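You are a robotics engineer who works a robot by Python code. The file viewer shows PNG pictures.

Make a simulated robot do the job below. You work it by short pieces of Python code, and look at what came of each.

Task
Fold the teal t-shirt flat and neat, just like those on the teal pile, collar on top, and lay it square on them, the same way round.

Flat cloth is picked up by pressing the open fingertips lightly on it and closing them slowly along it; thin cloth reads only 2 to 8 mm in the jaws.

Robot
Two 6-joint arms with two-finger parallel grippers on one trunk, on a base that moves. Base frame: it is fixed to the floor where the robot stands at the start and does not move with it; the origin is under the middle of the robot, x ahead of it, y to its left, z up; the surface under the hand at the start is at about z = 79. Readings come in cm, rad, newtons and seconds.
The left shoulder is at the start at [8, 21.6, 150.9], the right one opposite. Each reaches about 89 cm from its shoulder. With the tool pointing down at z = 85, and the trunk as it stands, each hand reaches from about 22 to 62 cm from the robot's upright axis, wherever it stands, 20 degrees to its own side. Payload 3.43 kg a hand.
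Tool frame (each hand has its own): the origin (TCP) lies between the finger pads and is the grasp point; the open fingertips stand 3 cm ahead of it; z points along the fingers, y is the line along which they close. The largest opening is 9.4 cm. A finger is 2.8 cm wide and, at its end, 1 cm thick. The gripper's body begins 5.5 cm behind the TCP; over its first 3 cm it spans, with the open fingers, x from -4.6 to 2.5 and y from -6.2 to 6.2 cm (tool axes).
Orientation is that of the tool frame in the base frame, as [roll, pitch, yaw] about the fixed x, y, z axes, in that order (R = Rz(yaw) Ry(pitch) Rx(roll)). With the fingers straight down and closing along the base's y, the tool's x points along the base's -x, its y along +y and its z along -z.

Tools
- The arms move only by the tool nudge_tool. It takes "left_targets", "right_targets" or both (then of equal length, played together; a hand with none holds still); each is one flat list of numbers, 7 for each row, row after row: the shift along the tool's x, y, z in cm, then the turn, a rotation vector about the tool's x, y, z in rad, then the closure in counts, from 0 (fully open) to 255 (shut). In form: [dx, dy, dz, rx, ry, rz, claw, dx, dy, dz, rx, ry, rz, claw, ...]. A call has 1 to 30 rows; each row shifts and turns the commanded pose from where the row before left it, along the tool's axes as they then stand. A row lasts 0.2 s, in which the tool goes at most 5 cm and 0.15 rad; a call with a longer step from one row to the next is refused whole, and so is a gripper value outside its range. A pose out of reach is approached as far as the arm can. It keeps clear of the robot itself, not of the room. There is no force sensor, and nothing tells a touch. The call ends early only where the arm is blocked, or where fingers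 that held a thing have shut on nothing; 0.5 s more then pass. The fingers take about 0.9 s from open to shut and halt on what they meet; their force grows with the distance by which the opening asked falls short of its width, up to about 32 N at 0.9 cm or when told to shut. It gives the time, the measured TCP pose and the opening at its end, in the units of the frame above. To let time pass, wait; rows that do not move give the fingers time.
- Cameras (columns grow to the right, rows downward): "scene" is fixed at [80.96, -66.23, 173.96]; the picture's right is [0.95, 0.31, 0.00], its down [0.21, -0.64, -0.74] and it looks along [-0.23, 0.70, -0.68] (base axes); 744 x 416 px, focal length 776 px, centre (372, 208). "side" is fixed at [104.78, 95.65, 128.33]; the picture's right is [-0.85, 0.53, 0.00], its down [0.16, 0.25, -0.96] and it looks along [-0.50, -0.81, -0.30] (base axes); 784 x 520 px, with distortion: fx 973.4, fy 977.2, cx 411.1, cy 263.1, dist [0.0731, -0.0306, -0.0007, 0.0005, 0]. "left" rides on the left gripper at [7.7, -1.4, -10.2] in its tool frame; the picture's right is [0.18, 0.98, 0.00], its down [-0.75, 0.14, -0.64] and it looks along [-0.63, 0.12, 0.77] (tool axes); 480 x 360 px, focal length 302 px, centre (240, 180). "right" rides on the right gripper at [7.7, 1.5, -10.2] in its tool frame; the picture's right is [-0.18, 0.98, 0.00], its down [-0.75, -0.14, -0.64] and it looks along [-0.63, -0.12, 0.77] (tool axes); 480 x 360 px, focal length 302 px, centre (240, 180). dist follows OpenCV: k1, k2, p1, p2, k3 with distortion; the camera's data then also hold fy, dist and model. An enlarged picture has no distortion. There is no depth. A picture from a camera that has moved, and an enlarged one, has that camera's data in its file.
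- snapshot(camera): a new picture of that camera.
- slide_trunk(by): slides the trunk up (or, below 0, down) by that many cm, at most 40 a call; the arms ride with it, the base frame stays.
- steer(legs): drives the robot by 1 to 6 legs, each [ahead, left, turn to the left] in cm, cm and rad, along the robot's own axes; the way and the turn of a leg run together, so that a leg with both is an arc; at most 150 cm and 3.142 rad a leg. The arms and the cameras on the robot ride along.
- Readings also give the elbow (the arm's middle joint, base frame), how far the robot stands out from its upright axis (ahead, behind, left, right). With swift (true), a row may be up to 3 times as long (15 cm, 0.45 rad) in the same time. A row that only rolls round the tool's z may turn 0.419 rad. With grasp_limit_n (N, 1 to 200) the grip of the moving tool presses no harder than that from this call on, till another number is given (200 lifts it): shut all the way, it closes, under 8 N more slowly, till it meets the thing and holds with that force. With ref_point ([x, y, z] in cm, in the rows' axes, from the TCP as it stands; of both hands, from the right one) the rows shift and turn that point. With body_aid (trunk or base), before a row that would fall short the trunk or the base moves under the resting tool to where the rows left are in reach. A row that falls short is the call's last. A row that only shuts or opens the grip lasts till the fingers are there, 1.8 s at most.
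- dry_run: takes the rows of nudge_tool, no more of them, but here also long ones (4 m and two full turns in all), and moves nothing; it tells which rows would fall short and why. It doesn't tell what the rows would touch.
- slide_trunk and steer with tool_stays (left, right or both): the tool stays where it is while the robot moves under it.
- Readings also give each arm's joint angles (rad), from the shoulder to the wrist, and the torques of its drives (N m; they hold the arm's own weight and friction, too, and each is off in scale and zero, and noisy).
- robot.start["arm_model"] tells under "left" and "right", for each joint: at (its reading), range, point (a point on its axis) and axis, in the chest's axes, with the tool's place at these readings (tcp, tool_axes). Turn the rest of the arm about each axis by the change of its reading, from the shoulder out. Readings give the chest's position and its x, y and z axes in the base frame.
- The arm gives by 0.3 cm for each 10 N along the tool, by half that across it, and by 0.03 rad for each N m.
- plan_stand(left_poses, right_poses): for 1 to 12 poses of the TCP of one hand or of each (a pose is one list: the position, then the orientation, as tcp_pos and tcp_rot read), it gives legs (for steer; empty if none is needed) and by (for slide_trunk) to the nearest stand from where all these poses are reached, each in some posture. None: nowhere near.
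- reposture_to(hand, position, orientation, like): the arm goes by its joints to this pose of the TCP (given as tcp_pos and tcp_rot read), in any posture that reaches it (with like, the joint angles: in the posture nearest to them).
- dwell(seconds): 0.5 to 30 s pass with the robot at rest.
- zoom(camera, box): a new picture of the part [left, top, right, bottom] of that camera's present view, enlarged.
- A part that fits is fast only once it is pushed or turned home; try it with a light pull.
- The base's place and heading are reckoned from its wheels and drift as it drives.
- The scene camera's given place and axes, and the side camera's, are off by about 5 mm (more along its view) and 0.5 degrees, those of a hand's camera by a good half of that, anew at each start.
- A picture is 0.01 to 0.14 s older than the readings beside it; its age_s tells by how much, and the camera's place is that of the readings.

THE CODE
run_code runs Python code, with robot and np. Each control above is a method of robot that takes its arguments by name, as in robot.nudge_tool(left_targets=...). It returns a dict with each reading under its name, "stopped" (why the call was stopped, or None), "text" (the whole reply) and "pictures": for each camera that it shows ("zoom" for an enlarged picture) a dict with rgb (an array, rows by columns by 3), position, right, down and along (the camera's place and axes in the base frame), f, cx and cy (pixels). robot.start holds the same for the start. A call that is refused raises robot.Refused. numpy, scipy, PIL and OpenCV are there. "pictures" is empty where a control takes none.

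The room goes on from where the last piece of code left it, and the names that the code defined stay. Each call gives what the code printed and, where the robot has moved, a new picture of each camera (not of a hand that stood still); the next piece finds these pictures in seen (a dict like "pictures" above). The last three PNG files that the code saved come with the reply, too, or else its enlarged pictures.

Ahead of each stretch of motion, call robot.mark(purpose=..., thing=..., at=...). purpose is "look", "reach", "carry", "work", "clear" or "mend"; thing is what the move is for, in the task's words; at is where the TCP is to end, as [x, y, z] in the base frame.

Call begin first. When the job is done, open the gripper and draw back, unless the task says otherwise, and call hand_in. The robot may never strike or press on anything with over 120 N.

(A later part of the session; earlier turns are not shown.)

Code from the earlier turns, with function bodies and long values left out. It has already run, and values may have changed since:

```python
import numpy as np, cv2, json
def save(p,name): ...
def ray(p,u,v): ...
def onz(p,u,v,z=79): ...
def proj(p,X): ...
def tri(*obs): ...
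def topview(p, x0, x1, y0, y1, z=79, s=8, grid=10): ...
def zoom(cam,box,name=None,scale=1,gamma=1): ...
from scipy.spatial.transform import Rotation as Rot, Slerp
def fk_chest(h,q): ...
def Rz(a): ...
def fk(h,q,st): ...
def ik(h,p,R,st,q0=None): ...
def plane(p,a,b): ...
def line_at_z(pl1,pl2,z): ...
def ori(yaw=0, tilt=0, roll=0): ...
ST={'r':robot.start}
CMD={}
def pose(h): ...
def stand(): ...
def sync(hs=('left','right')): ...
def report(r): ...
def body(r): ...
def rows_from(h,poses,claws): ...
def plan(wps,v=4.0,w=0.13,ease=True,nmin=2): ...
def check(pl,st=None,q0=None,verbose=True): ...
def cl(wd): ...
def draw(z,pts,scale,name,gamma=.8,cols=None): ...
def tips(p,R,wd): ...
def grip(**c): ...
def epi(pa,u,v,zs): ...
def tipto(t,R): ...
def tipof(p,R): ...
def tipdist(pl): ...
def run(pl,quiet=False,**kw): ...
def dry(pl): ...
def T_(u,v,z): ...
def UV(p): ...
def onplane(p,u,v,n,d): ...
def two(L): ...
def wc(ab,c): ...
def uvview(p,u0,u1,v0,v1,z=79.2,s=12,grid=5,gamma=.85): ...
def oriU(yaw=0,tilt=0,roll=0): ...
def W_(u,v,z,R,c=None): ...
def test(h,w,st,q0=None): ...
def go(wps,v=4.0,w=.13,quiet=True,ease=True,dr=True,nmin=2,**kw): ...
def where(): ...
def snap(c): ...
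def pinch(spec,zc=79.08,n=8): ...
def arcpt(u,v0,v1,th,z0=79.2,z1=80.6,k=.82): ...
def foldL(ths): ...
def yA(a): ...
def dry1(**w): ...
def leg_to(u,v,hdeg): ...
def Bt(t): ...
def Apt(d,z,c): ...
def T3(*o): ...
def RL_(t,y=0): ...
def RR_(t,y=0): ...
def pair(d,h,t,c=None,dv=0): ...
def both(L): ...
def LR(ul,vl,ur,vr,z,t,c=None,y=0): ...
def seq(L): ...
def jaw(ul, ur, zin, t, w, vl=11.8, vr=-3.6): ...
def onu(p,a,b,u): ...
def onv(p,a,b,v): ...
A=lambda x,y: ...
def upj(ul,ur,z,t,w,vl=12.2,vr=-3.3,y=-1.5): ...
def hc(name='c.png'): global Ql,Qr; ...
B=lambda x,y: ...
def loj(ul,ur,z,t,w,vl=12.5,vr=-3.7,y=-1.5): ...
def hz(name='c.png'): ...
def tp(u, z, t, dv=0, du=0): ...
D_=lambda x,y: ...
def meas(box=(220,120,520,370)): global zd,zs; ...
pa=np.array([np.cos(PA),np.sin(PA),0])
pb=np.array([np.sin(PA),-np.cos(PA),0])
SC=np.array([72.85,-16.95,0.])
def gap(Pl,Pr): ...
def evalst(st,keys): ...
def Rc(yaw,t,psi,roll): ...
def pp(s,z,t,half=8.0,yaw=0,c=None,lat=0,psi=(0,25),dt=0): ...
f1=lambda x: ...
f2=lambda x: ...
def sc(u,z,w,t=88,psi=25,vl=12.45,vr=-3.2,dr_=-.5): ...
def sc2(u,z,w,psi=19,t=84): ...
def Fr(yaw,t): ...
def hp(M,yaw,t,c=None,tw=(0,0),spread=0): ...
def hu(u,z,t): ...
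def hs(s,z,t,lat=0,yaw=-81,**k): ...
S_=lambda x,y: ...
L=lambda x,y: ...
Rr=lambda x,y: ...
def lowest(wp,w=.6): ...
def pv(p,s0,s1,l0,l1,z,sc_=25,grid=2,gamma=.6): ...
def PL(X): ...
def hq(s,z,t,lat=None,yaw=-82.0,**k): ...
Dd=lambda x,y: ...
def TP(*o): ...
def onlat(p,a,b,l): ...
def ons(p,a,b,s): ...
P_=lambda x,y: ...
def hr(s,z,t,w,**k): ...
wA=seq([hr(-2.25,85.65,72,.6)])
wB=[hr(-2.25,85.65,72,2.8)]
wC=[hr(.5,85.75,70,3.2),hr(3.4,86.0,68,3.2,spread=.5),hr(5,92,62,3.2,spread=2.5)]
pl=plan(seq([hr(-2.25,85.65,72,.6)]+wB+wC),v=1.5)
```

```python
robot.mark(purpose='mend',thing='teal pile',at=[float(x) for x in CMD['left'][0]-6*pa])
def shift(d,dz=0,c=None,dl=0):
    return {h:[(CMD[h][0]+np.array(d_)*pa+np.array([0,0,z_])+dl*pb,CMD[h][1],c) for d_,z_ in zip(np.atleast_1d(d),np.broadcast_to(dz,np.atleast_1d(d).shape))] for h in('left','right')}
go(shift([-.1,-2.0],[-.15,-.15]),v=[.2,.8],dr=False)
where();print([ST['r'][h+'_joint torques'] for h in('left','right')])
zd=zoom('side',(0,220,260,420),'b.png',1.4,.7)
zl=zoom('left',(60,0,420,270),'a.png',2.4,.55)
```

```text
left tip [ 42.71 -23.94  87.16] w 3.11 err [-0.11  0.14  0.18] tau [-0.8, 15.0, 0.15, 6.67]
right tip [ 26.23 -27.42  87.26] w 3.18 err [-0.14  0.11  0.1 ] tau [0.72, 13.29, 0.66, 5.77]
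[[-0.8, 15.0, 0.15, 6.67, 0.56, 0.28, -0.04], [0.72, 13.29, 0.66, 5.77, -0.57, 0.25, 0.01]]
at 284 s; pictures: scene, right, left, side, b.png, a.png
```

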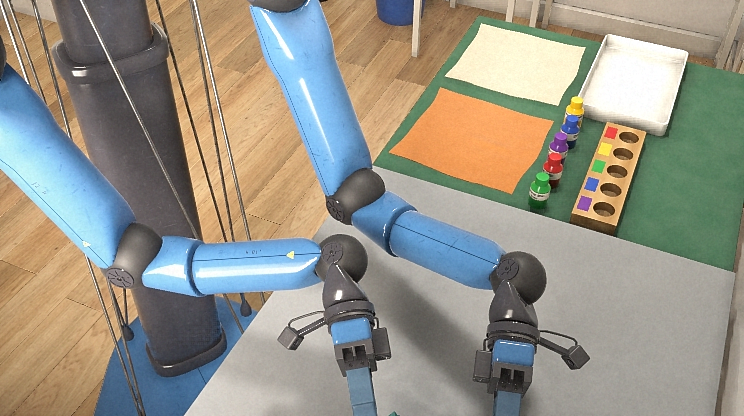

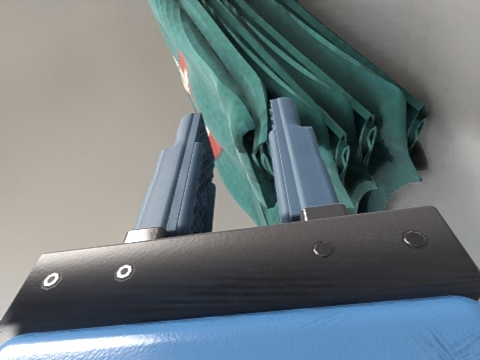

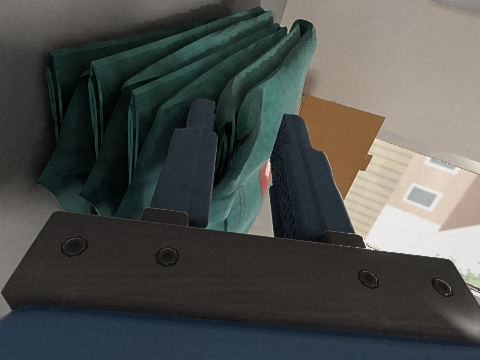

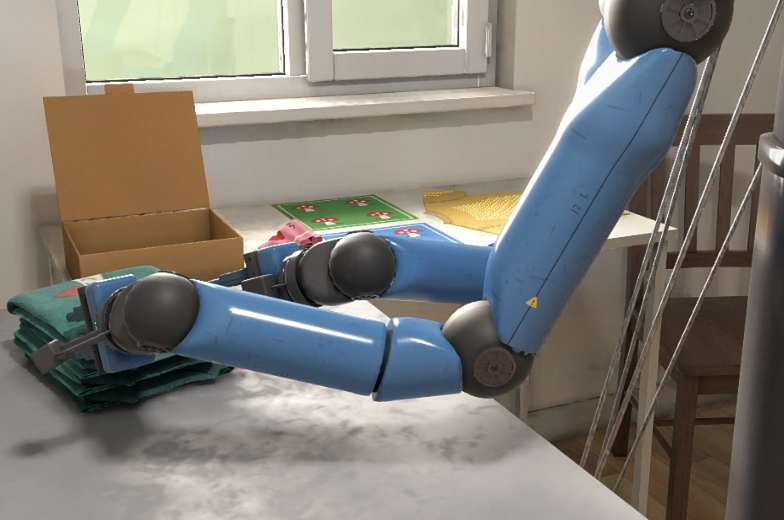

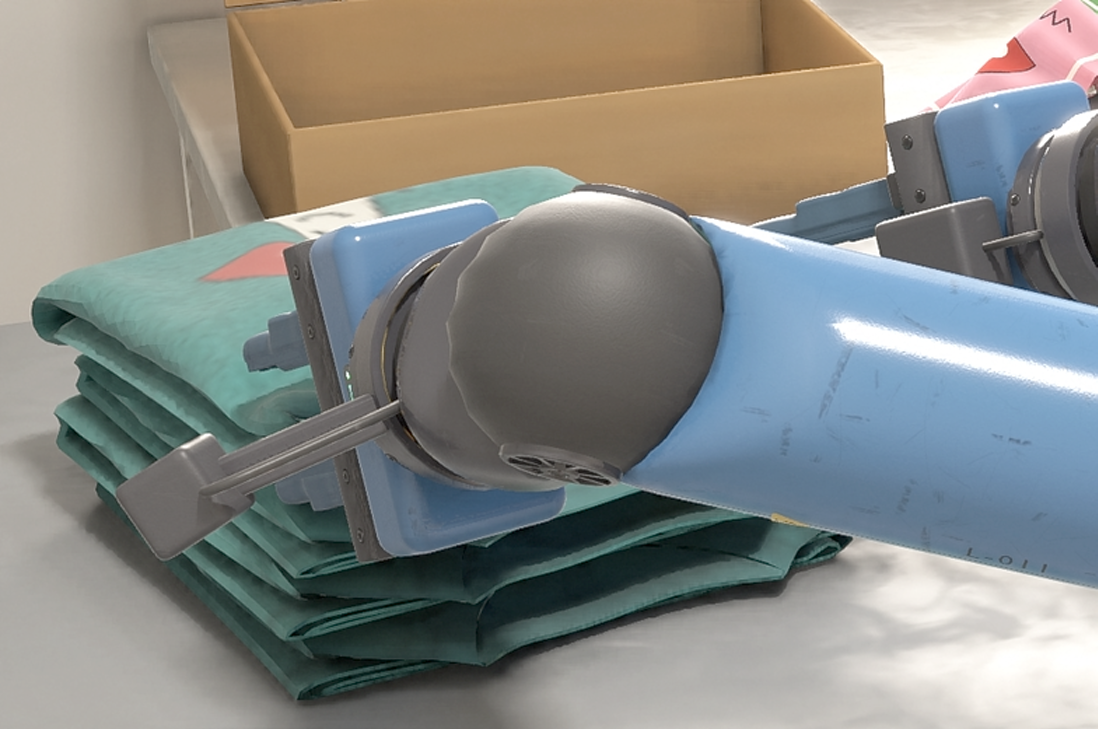

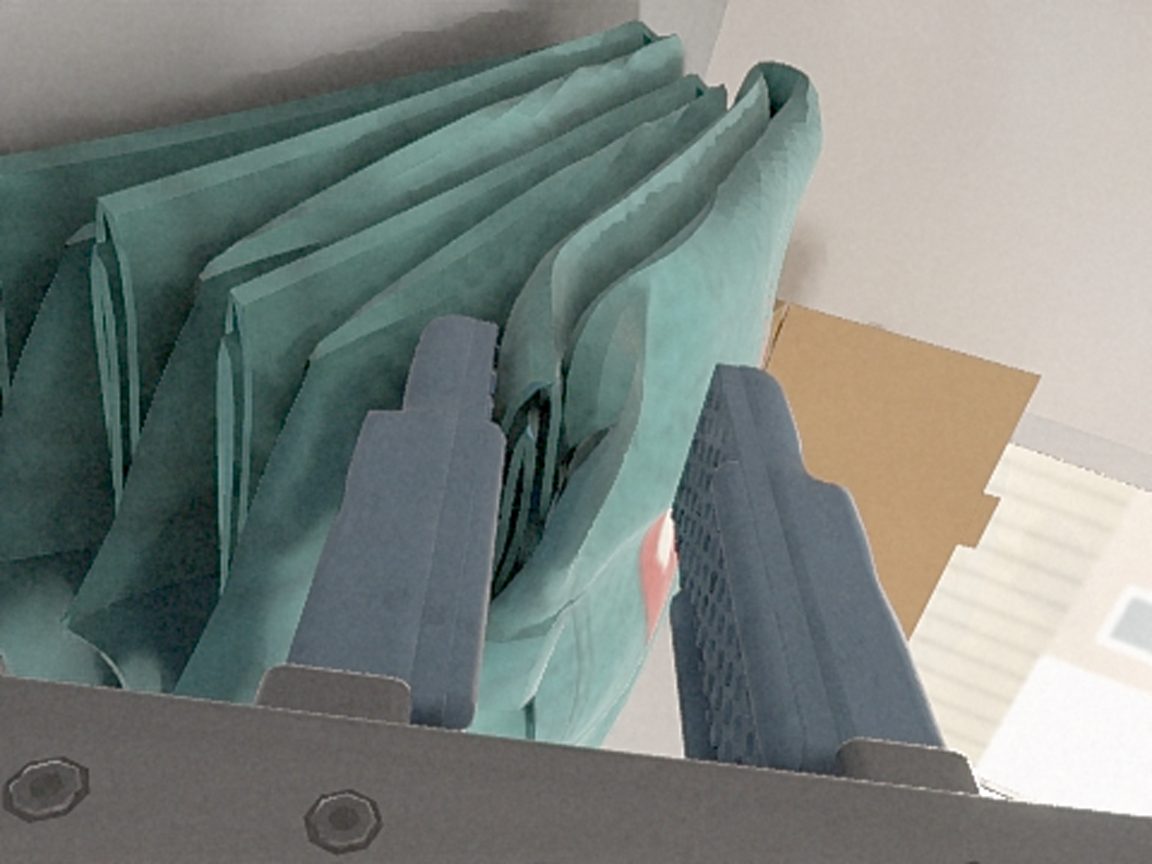

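```python
go(shift([-4.1]),v=.9,dr=False)
where()
zd=zoom('side',(0,220,260,420),'b.png',1.4,.7)
zl=zoom('left',(60,0,420,270),'a.png',2.4,.55);zr=zoom('right',(60,0,420,270),'c.png',2.4,.6)
```

```text
left tip [ 43.68 -27.91  87.13] w 3.11 err [-0.16  0.13  0.15] tau [-0.43, 15.77, 0.1, 6.37]
right tip [ 27.24 -31.44  87.24] w 3.18 err [-0.17  0.06  0.08] tau [0.89, 12.76, 0.47, 6.21]
at 285 s; pictures: scene, right, left, side, b.png, a.png, c.png
```

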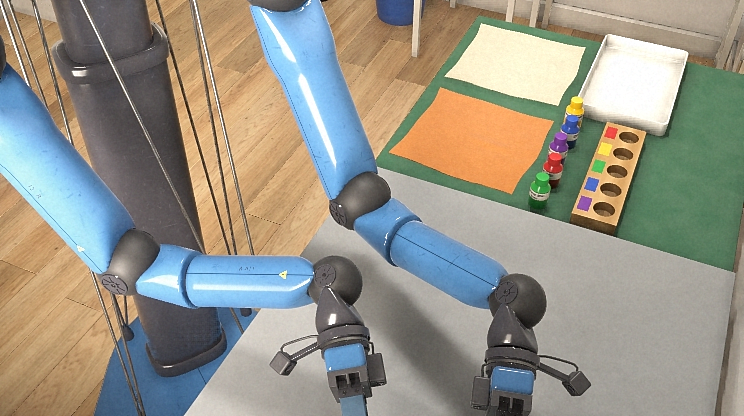

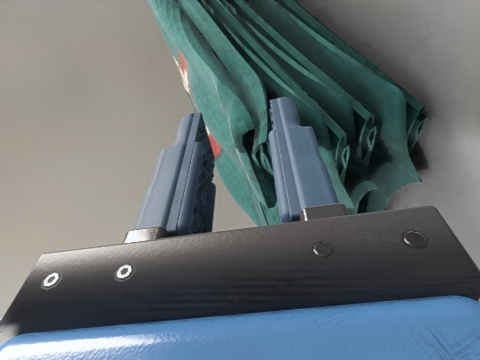

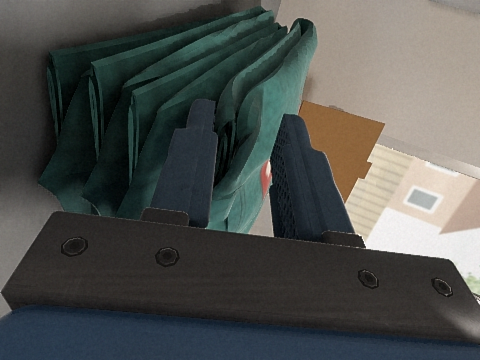

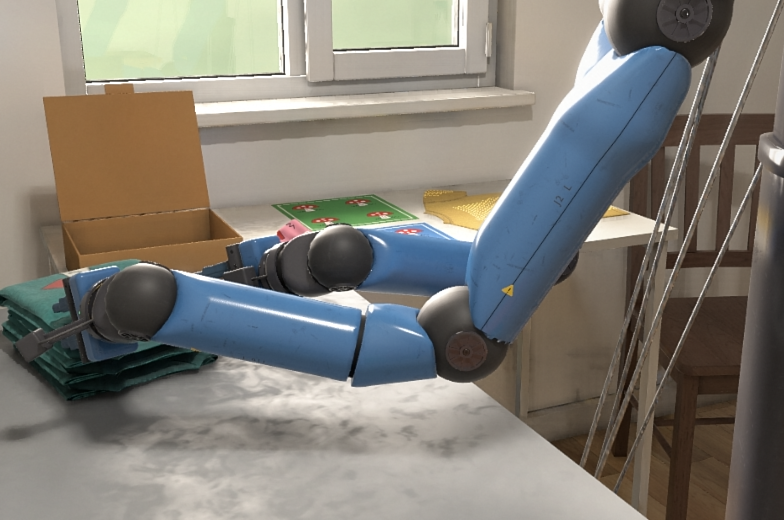

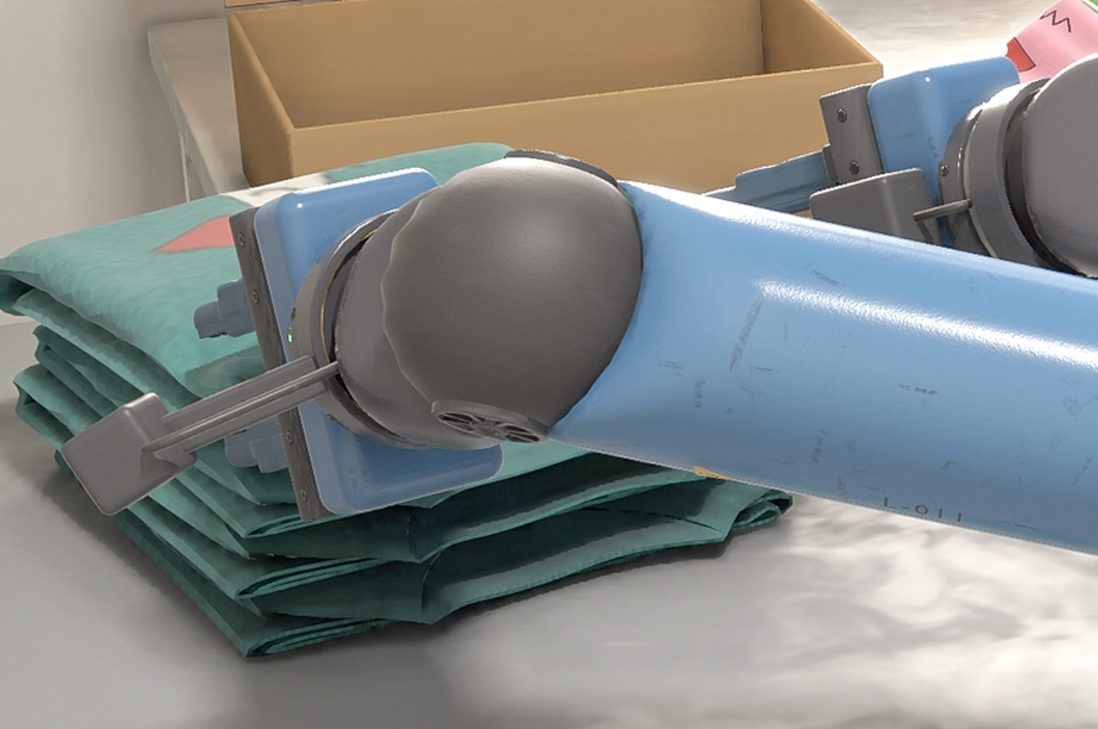

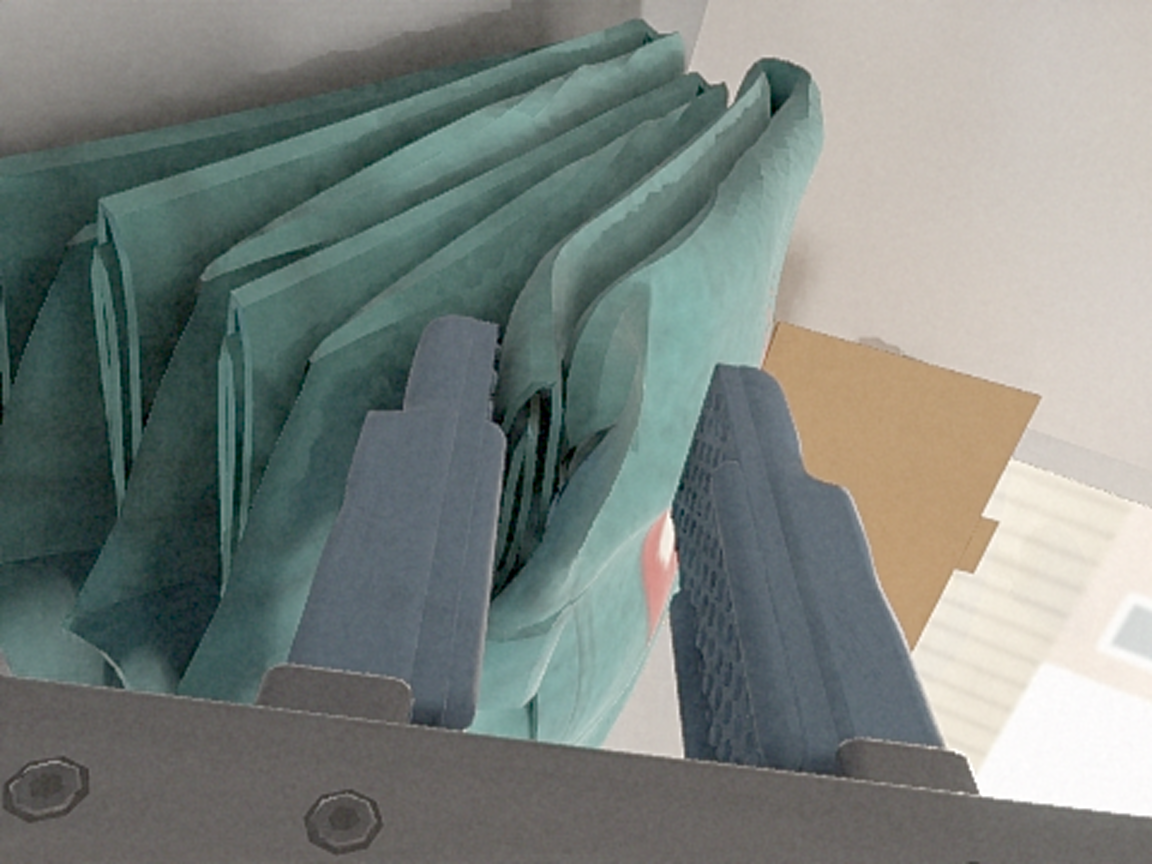

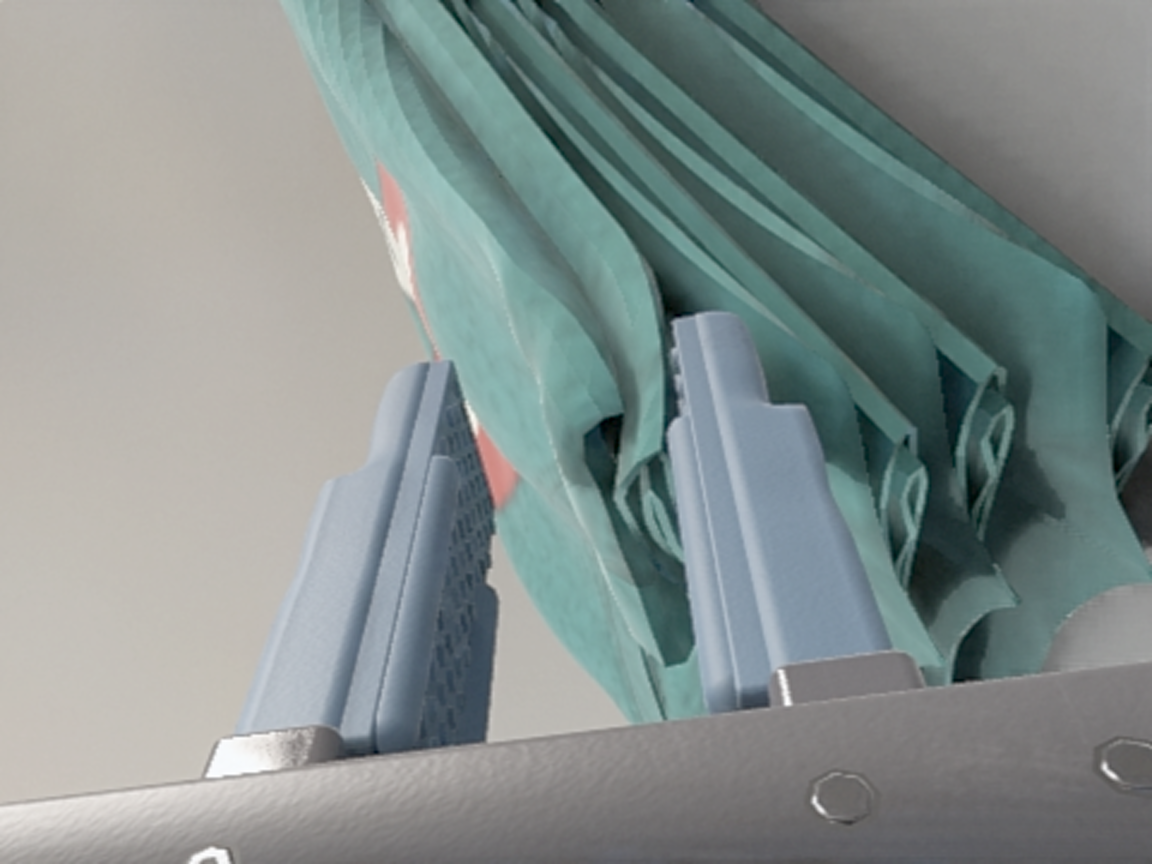

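```python
print('pile corner now',PL(onz(*Dd(247,655),79.1)))
robot.mark(purpose='clear',thing='folded teal t-shirt',at=[float(x) for x in CMD['left'][0]+6*pa+np.array([0,0,1])])
go(shift([0,.4,2.6],[.7,.95,1.0]),v=[.4,.5,.9],dr=False)
where()
zd=zoom('side',(0,220,260,420),'b.png',1.4,.7)
zl=zoom('left',(60,0,420,270),'a.png',2.4,.55);zr=zoom('right',(60,0,420,270),'c.png',2.4,.6)
```

```text
pile corner now [ 0.38 11.08 79.1 ]
left tip [ 43.16 -25.48  88.04] w 3.15 err [-0.03  0.04  0.07] tau [0.2, 17.34, 0.11, 7.77]
right tip [ 26.66 -29.    88.16] w 3.22 err [-0.1  -0.03  0.  ] tau [-0.18, 14.38, -0.04, 6.93]
at 287 s; pictures: scene, right, left, side, b.png, a.png, c.png
```

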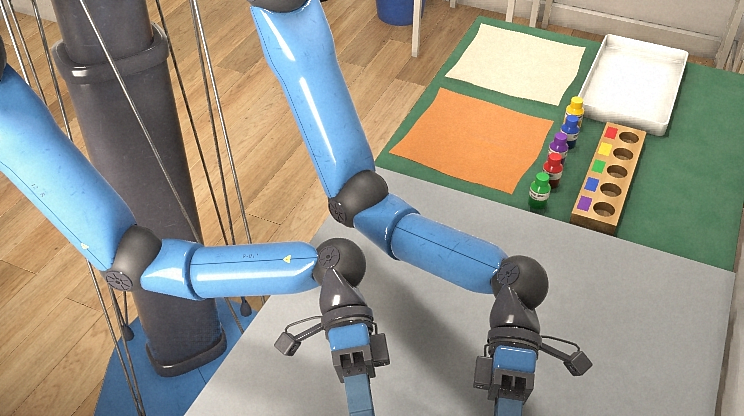

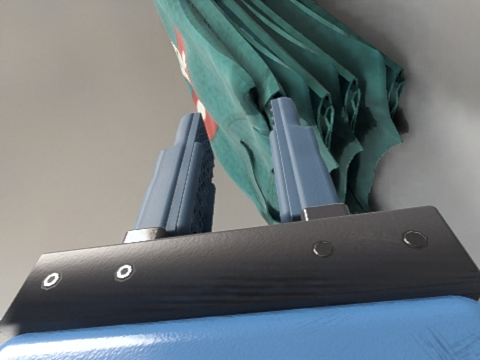

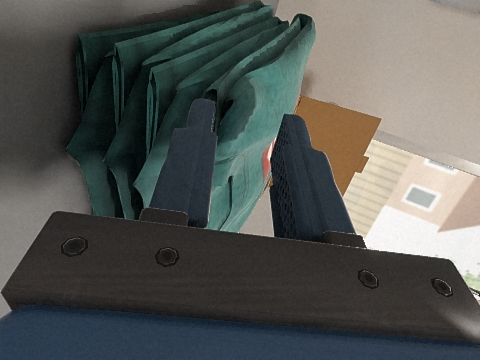

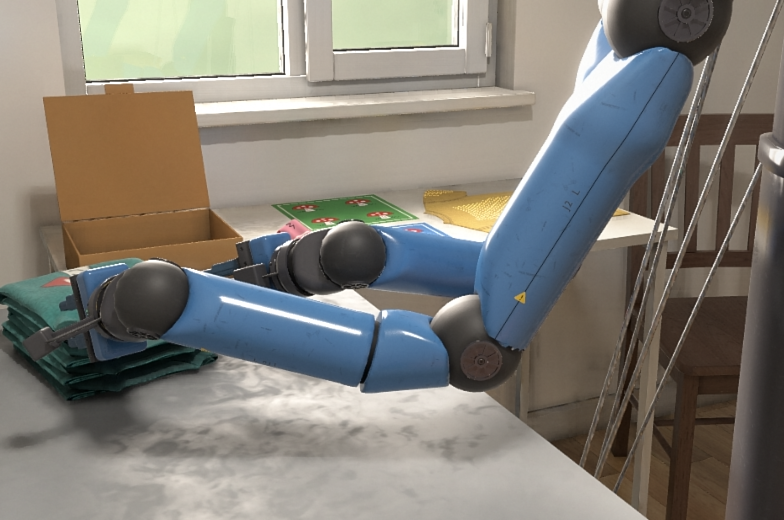

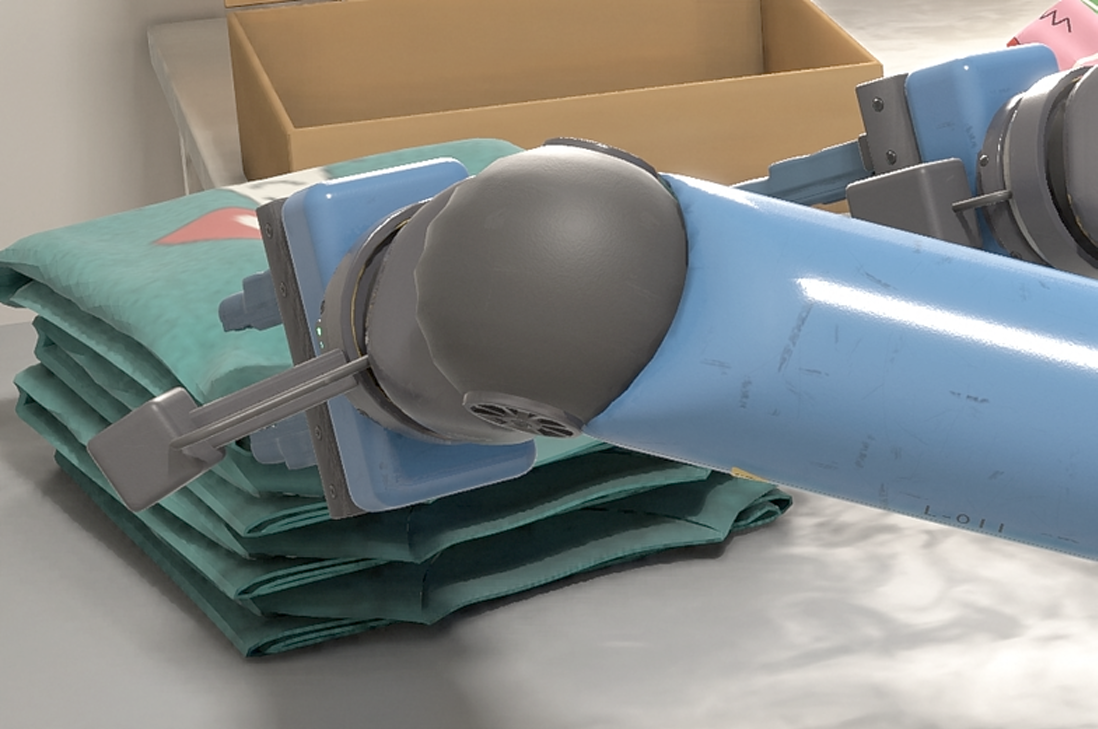

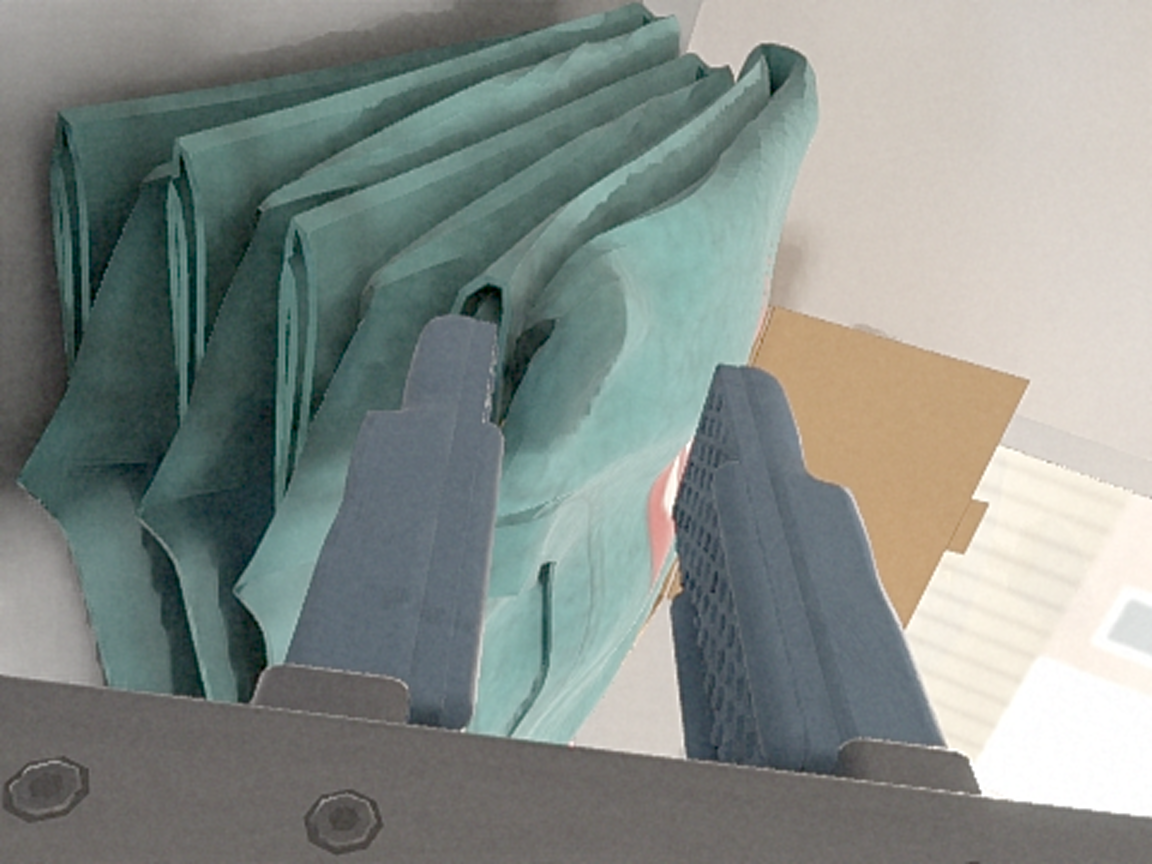

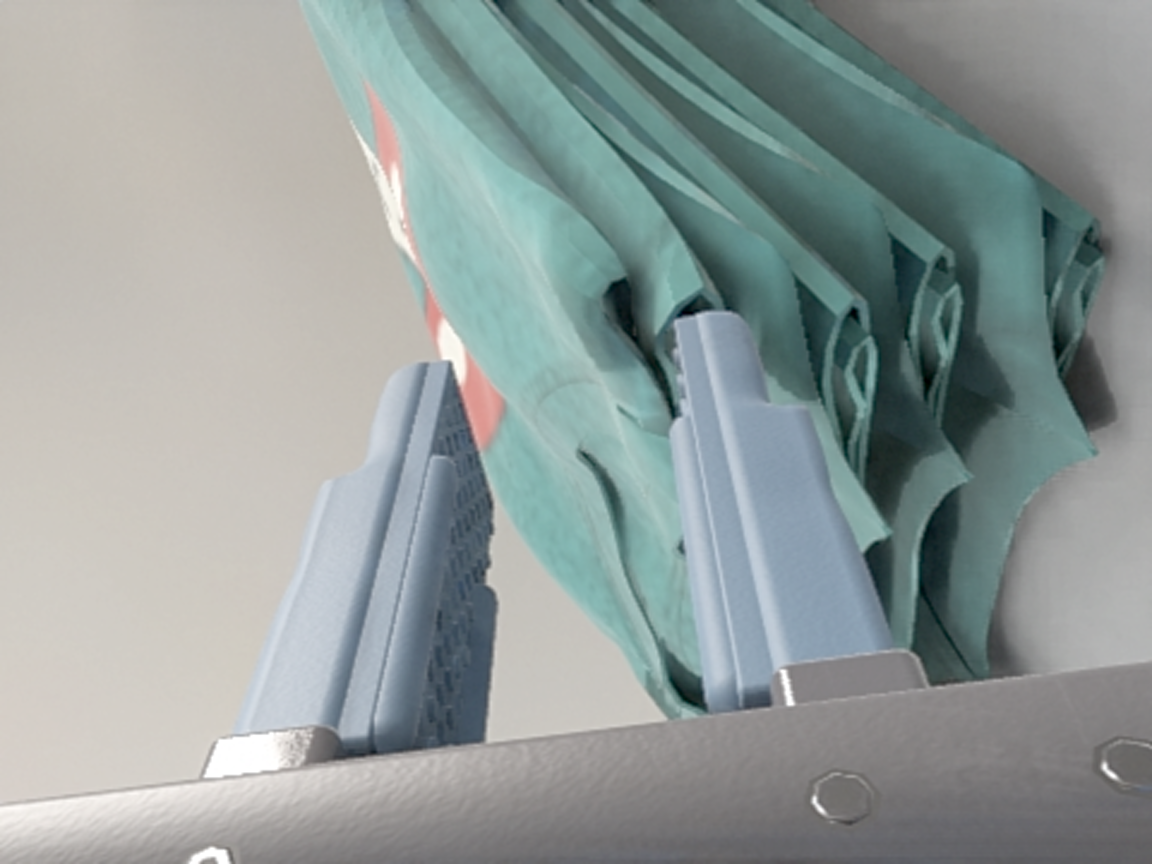

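```python
print(PL(tipof(*CMD['left'])),PL(tipof(*CMD['right'])))
def hw(s,z,t,spread,c=None,tw=(0,0)): return hq(s,z,t,lat=-.6,yaw=-81.5,spread=spread,c=c,tw=tw)
w=seq([hw(3.0,88.4,66,.8),hw(4.0,93,56,1.5),hw(1.5,103,38,2.5,c=cl(6))])
pl=plan(w,v=[1.5,2.5,3],w=.13);check(pl)
go(w,v=[1.5,2.5,3],w=.13)
where()
zd=zoom('side',(0,235,240,410),'b.png',1.5,.7)
Ql=snap('left');Qr=snap('right')
save(np.hstack([pv(Ql,-27,6,-14,14,87,gamma=.6),pv(Qr,-27,6,-14,14,87,gamma=.65)]),'a.png')
```

```text
[-0.98  7.79 87.96] [-0.19 -9.   88.15]
left rows 10 worst 0.0 dq 0.12 min elbow z 90.9 qend [ 0.18  0.8   0.    1.57  0.53 -1.87 -2.16]
right rows 10 worst 0.0 dq 0.09 min elbow z 91.0 qend [-0.73  0.64  0.    1.88 -0.62 -1.97 -0.67]
arm gap 14.8
left tip [ 44.58 -22.9  102.81] w 6.02 err [0.   0.01 0.05] tau [0.51, 20.99, 0.12, 6.71]
right tip [ 24.26 -27.55 103.29] w 6.02 err [-0.05 -0.02  0.05] tau [0.07, 16.84, 0.37, 5.34]
at 289 s; pictures: scene, right, left, side, b.png, a.png
```

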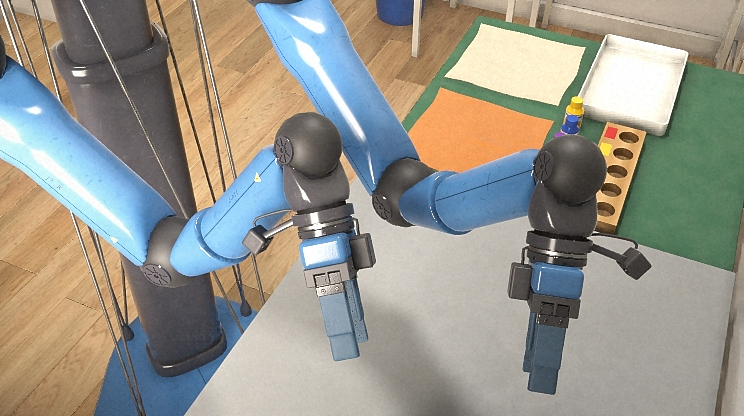

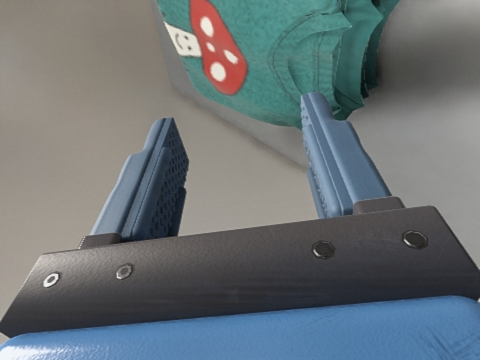

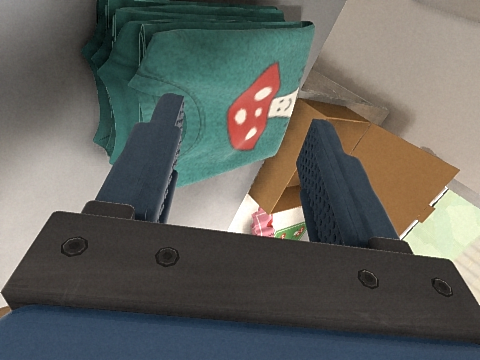

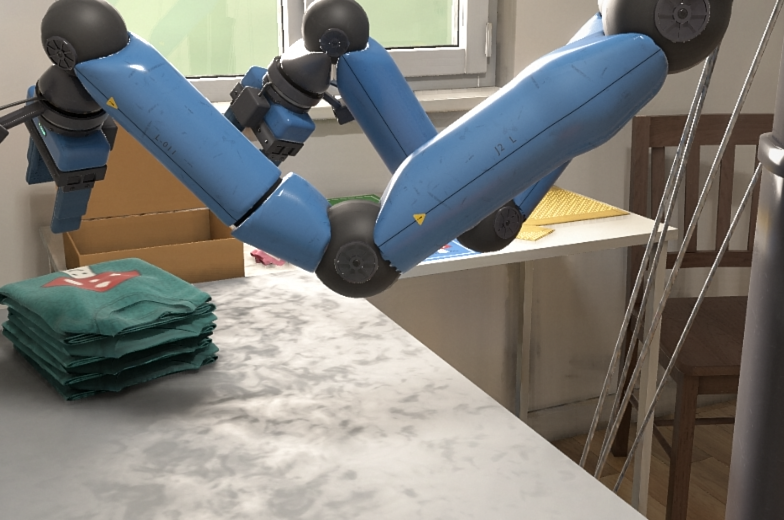

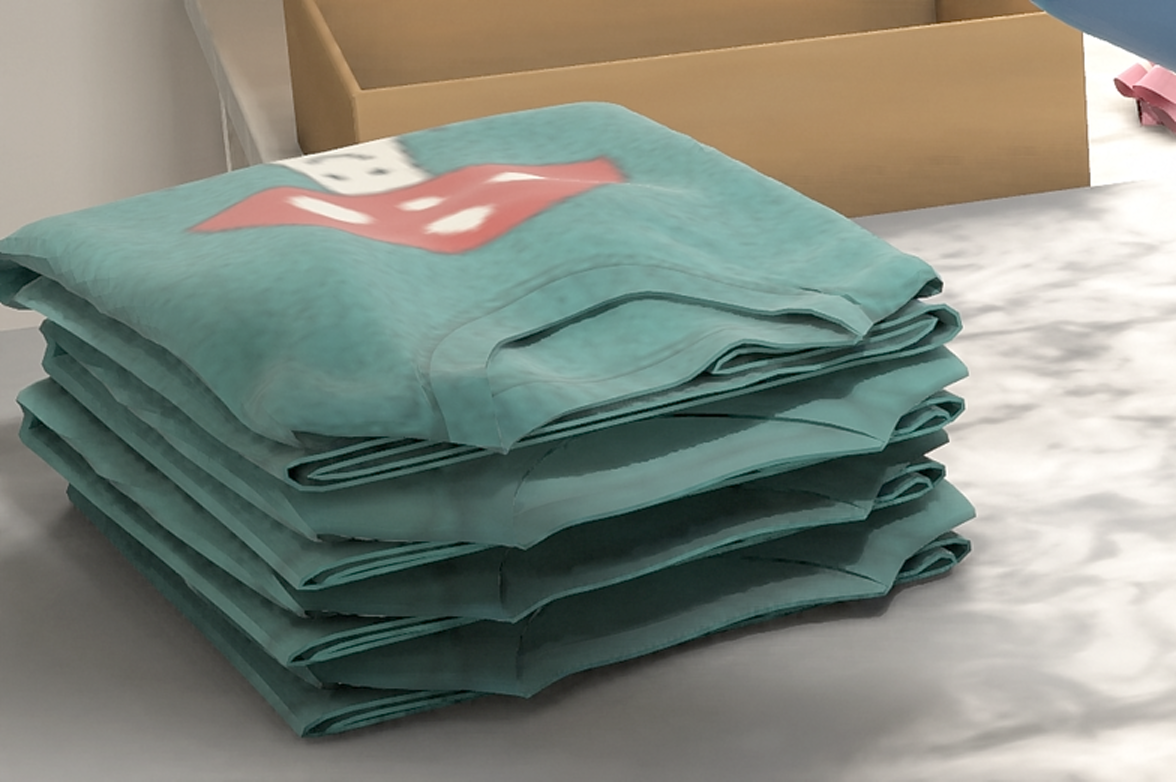

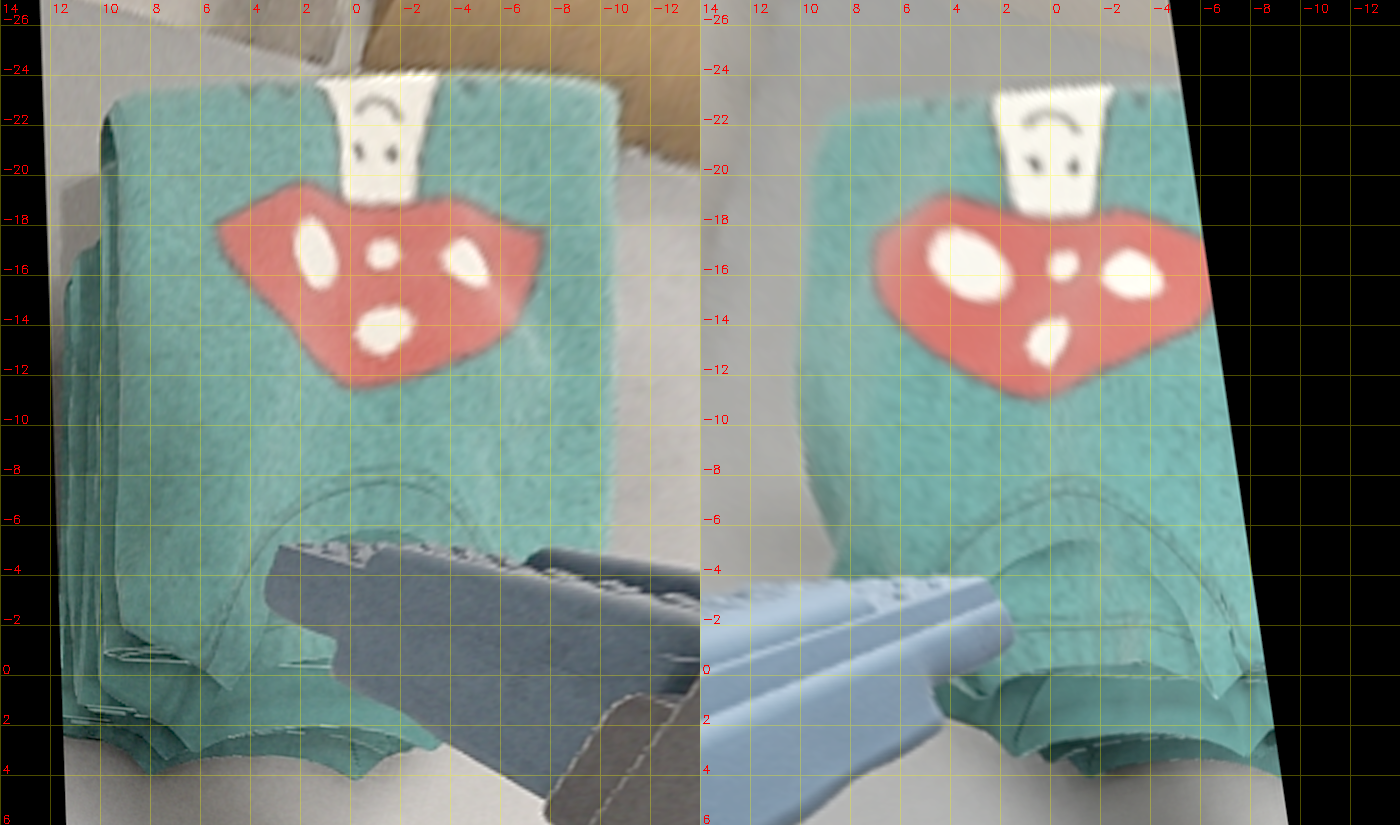

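```python
zl=zoom('left',(75,0,335,195),'a.png',2.4,.55);zr=zoom('right',(150,0,400,187),'c.png',2.4,.6)
print(PL(zl['position']),PL(zr['position']))
```

```text
[ 10.26  17.83 112.1 ] [  9.35 -22.43 110.36]
at 289 s; pictures: a.png, c.png
```

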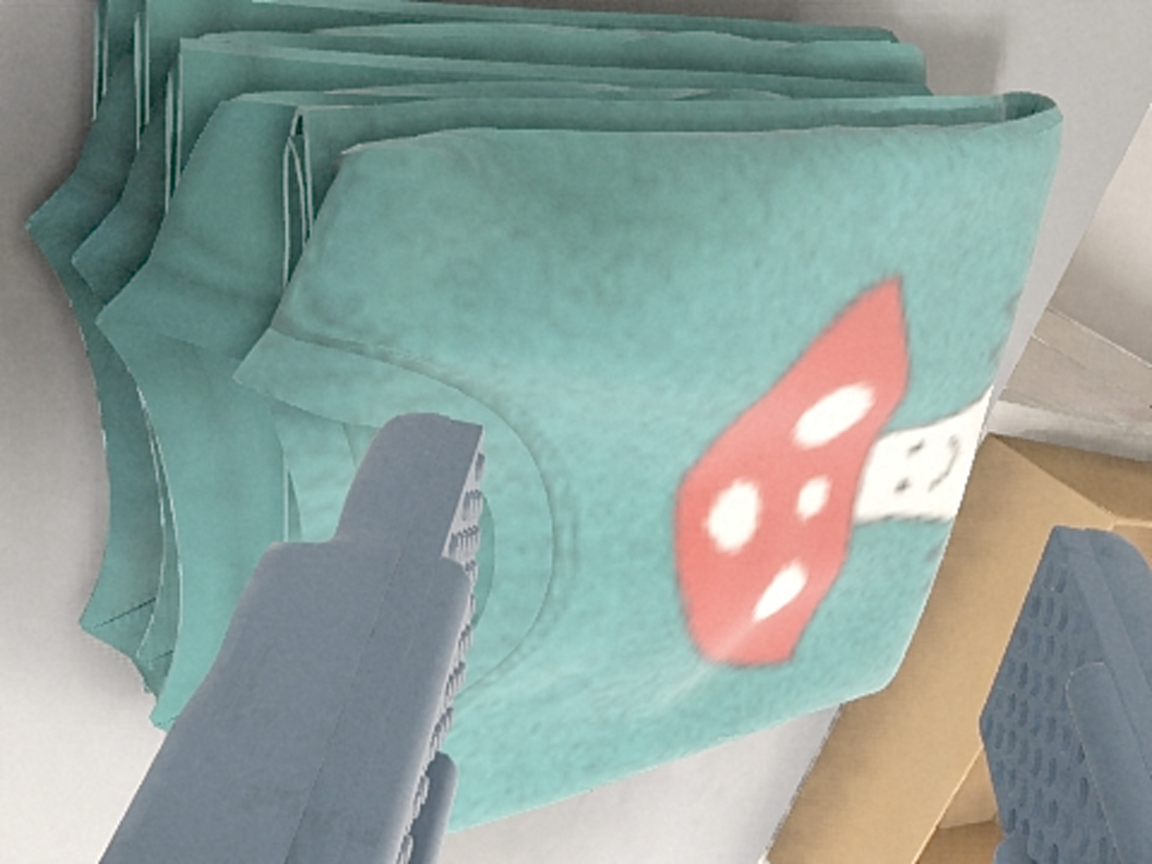

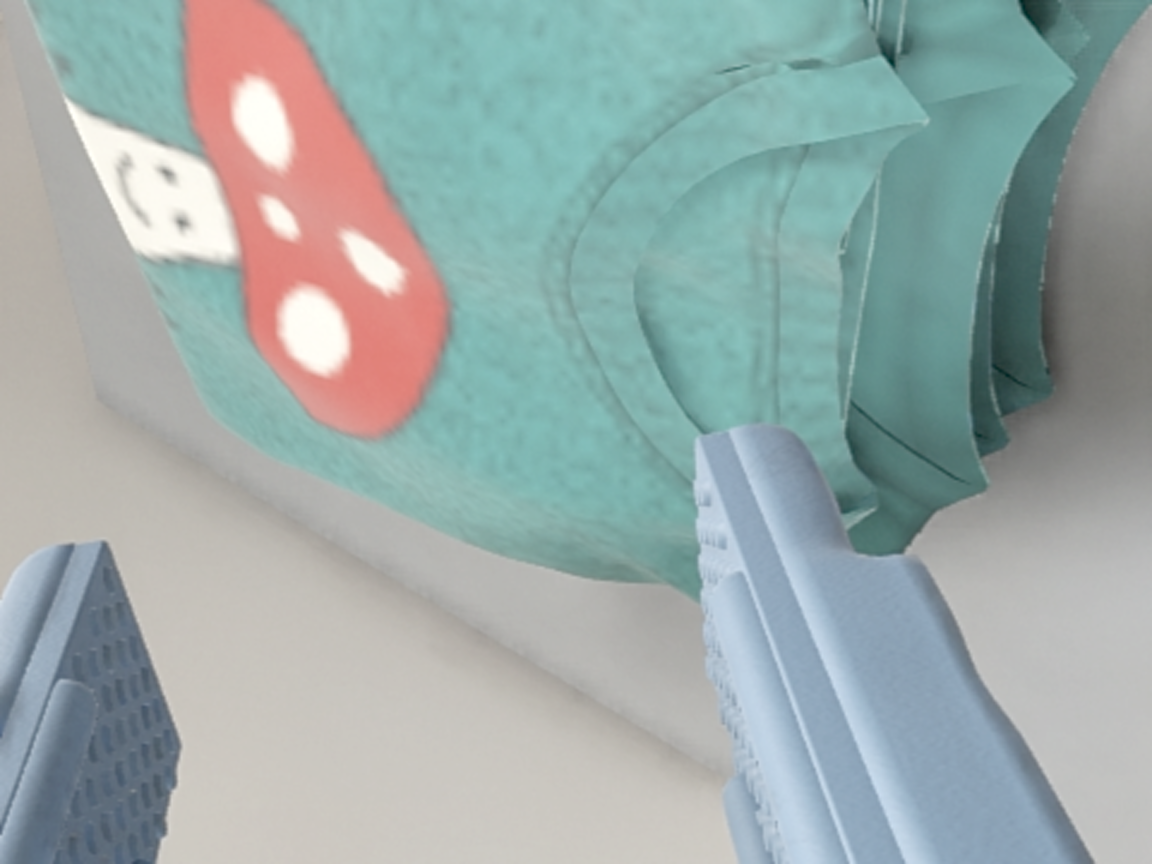

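```python
Dd=lambda x,y:(zd,x/1.5,y/1.5)
F={'my neck +x':(L(234,378),Rr(876,508)),'pile neck +x':(L(97,320),Rr(986,488)),'pile neck -x':(L(152,718),Rr(1074,78)),
'small spot':(L(812,497),Rr(279,218)),'top spot':(L(734,516),Rr(372,262)),'+x spot':(L(835,415),Rr(314,330)),'-x spot':(L(780,592),Rr(261,121)),
'eye +x':(L(915,452),Rr(184,222)),'eye -x':(L(905,485),Rr(168,175)),'cap ridge':(L(908,365),Rr(262,365)),'stem/cap +x':(L(880,434),Rr(240,263)),'cap top':(L(678,495),Rr(448,300))}
for k,v in F.items(): print(k,TP(*v))
print('my neck -x',TP(Rr(928,122),Dd(868,338)),'pile',TP(Rr(1074,78),Dd(884,446)))
for z in(85.3,86): print(z,'hem +x',PL(onz(*L(297,108),z)),'shoulder +x',PL(onz(*L(343,153),z+.8)),'fold +x',PL(onz(*L(1058,108),z+.7)),'fold -x',PL(onz(*L(888,688),z+1.5)))
print('pile hem',PL(onz(*L(182,40),83.3)),'shoulder',PL(onz(*L(222,100),84.3)),'fold',PL(onz(*L(930,92),84.2)))
```

```text
my neck +x (array([ 0.39,  4.23, 86.  ]), [0.19, 0.19])
pile neck +x (array([ 2.33,  4.73, 83.82]), [0.18, 0.18])
pile neck -x (array([ 2.28, -5.86, 83.88]), [0.2, 0.2])
small spot (array([-16.04,  -0.86,  87.55]), [0.2, 0.2])
top spot (array([-12.74,  -0.64,  87.89]), [0.2, 0.2])
+x spot (array([-15.42,   2.15,  88.11]), [0.26, 0.26])
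-x spot (array([-15.37,  -3.87,  87.82]), [0.21, 0.21])
eye +x (array([-19.78,   0.09,  87.72]), [0.25, 0.25])
eye -x (array([-20.  ,  -1.19,  87.53]), [0.26, 0.26])
cap ridge (array([-17.36,   3.59,  88.62]), [0.19, 0.19])
stem/cap +x (array([-18.01,   0.96,  87.7 ]), [0.23, 0.23])
cap top (array([-10.81,   0.22,  87.55]), [0.24, 0.24])
my neck -x (array([ 0.6 , -5.97, 86.15]), [0.08, 0.08]) pile (array([ 2.25, -5.46, 83.46]), [0.18, 0.18])
85.3 hem +x [-1.65  9.24 85.3 ] shoulder +x [-2.22  8.66 86.1 ] fold +x [-24.04   9.24  86.  ] fold -x [-23.9 -11.1  86.8]
86 hem +x [-1.34  9.46 86.  ] shoulder +x [-1.88  8.9  86.8 ] fold +x [-23.12   9.47  86.7 ] fold -x [-22.95 -10.3   87.5 ]
pile hem [-0.24  9.85 83.3 ] shoulder [-0.57  9.07 84.3 ] fold [-20.59   9.12  84.2 ]
at 289 s; pictures: none, as the robot has not moved
```

```python
def flat(s,lat,zlow,t=88,yaw=-82):
    # left hand fully open, lower finger's back down; zlow = lowest point of finger back / body
    R=ori(yaw,t,-90);n=R[:,1]*np.sign(R[2,1])
    pts=np.array([-5.7*n+3*R[:,2],-6.2*n+0*R[:,2],-6.2*n-5.5*R[:,2]])
    p=SC+s*pa+lat*pb-3*R[:,2];p[2]=zlow-pts[:,2].min()
    return (p,R,0)
s0=stand()
Rp=ori(-55,38,90);park=(tipto(np.array([52,-22,103.]),Rp),Rp,0)
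for a in[(-19,3.8,86),(-19,-4.5,86),(-20,8,86),(-20,-8.5,86)]:
    q,e,el=test('left',flat(*a),s0);print(a,q.round(2),e,el.round(1))
print(test('right',park,s0))
mid=flat(-12,5,93,t=72)
w={'left':[mid,flat(-19,3.9,89.5),flat(-19,3.9,86.05)],'right':[(.35*CMD['right'][0]+.65*park[0],ori(-62,38,85),None),park,park]}
pl=plan(w,v=[3.5,2.5,1.0],w=.14);check(pl);dry(pl)
for (p,R) in pl['left'][0]:
    n=R[:,1]*np.sign(R[2,1]);print(PL(p-5.7*n+3*R[:,2]),PL(p-6.2*n-5.5*R[:,2]))
```

```text
(-19, 3.8, 86) [-0.04  0.65  0.    0.94  1.43 -0.65 -3.  ] 1.0 [13.  -1.2 97.2]
(-19, -4.5, 86) [-0.17  0.5   0.    1.16  1.36 -0.55 -2.91] 0.0 [ 8.  -0.4 93.8]
(-20, 8, 86) [-0.01  0.76  0.    0.79  1.41 -0.66 -3.  ] 2.33 [ 15.7  -2.  100. ]
(-20, -8.5, 86) [-0.24  0.47  0.    1.21  1.28 -0.48 -2.83] 0.0 [ 6.2 -0.7 93.1]
(array([-0.59,  0.45,  0.  ,  2.22, -0.57, -2.01, -1.18]), np.float64(2.27), array([-12.81, -21.27,  92.75]))
left rows 12 worst 1.0 dq 0.25 min elbow z 95.6 qend [-0.04  0.65  0.    0.93  1.43 -0.65 -3.  ]
right rows 12 worst 2.28 dq 0.08 min elbow z 92.7 qend [-0.59  0.45  0.    2.22 -0.57 -2.01 -1.18]
arm gap 21.6
dry: left hand would fall short: row 10, 11 (row 10: joint 6 at its end (1 is at the shoulder); short by 0.7 cm and 0.0 rad; another posture of the arm reaches the last pose; with body_aid the robot looks for a place from which the rows are in reach)
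right hand would fall short: row 2, 3, 4, 5 (row 2: joint 5 at its end (1 is at the shoulder); short by 0.6 cm and 0.017 rad; the last pose is in reach with the trunk moved by 5.0 cm; with body_aid the robot looks for a place from which the rows are in reach)
[ 3.67  9.07 98.36] [  9.72   9.26 104.35]
[-0.2   7.64 96.71] [  6.61   7.82 101.81]
[-3.93  6.41 95.23] [ 3.52  6.58 99.35]
[-7.49  5.49 93.93] [ 0.46  5.65 96.98]
[-10.84   4.95  92.78] [-2.56  5.09 94.79]
[-14.21   4.49  91.72] [-5.79  4.63 93.  ]
[-17.22   4.08  90.75] [-8.73  4.23 91.29]
[-18.8    3.9   89.89] [-10.29   4.05  89.69]
[-18.8    3.9   88.85] [-10.29   4.05  88.65]
[-18.8    3.9   87.85] [-10.29   4.05  87.65]
[-18.8   3.9  86.9] [-10.29   4.05  86.7 ]
[-18.8    3.9   86.44] [-10.29   4.05  86.24]
at 289 s; pictures: scene, side
```

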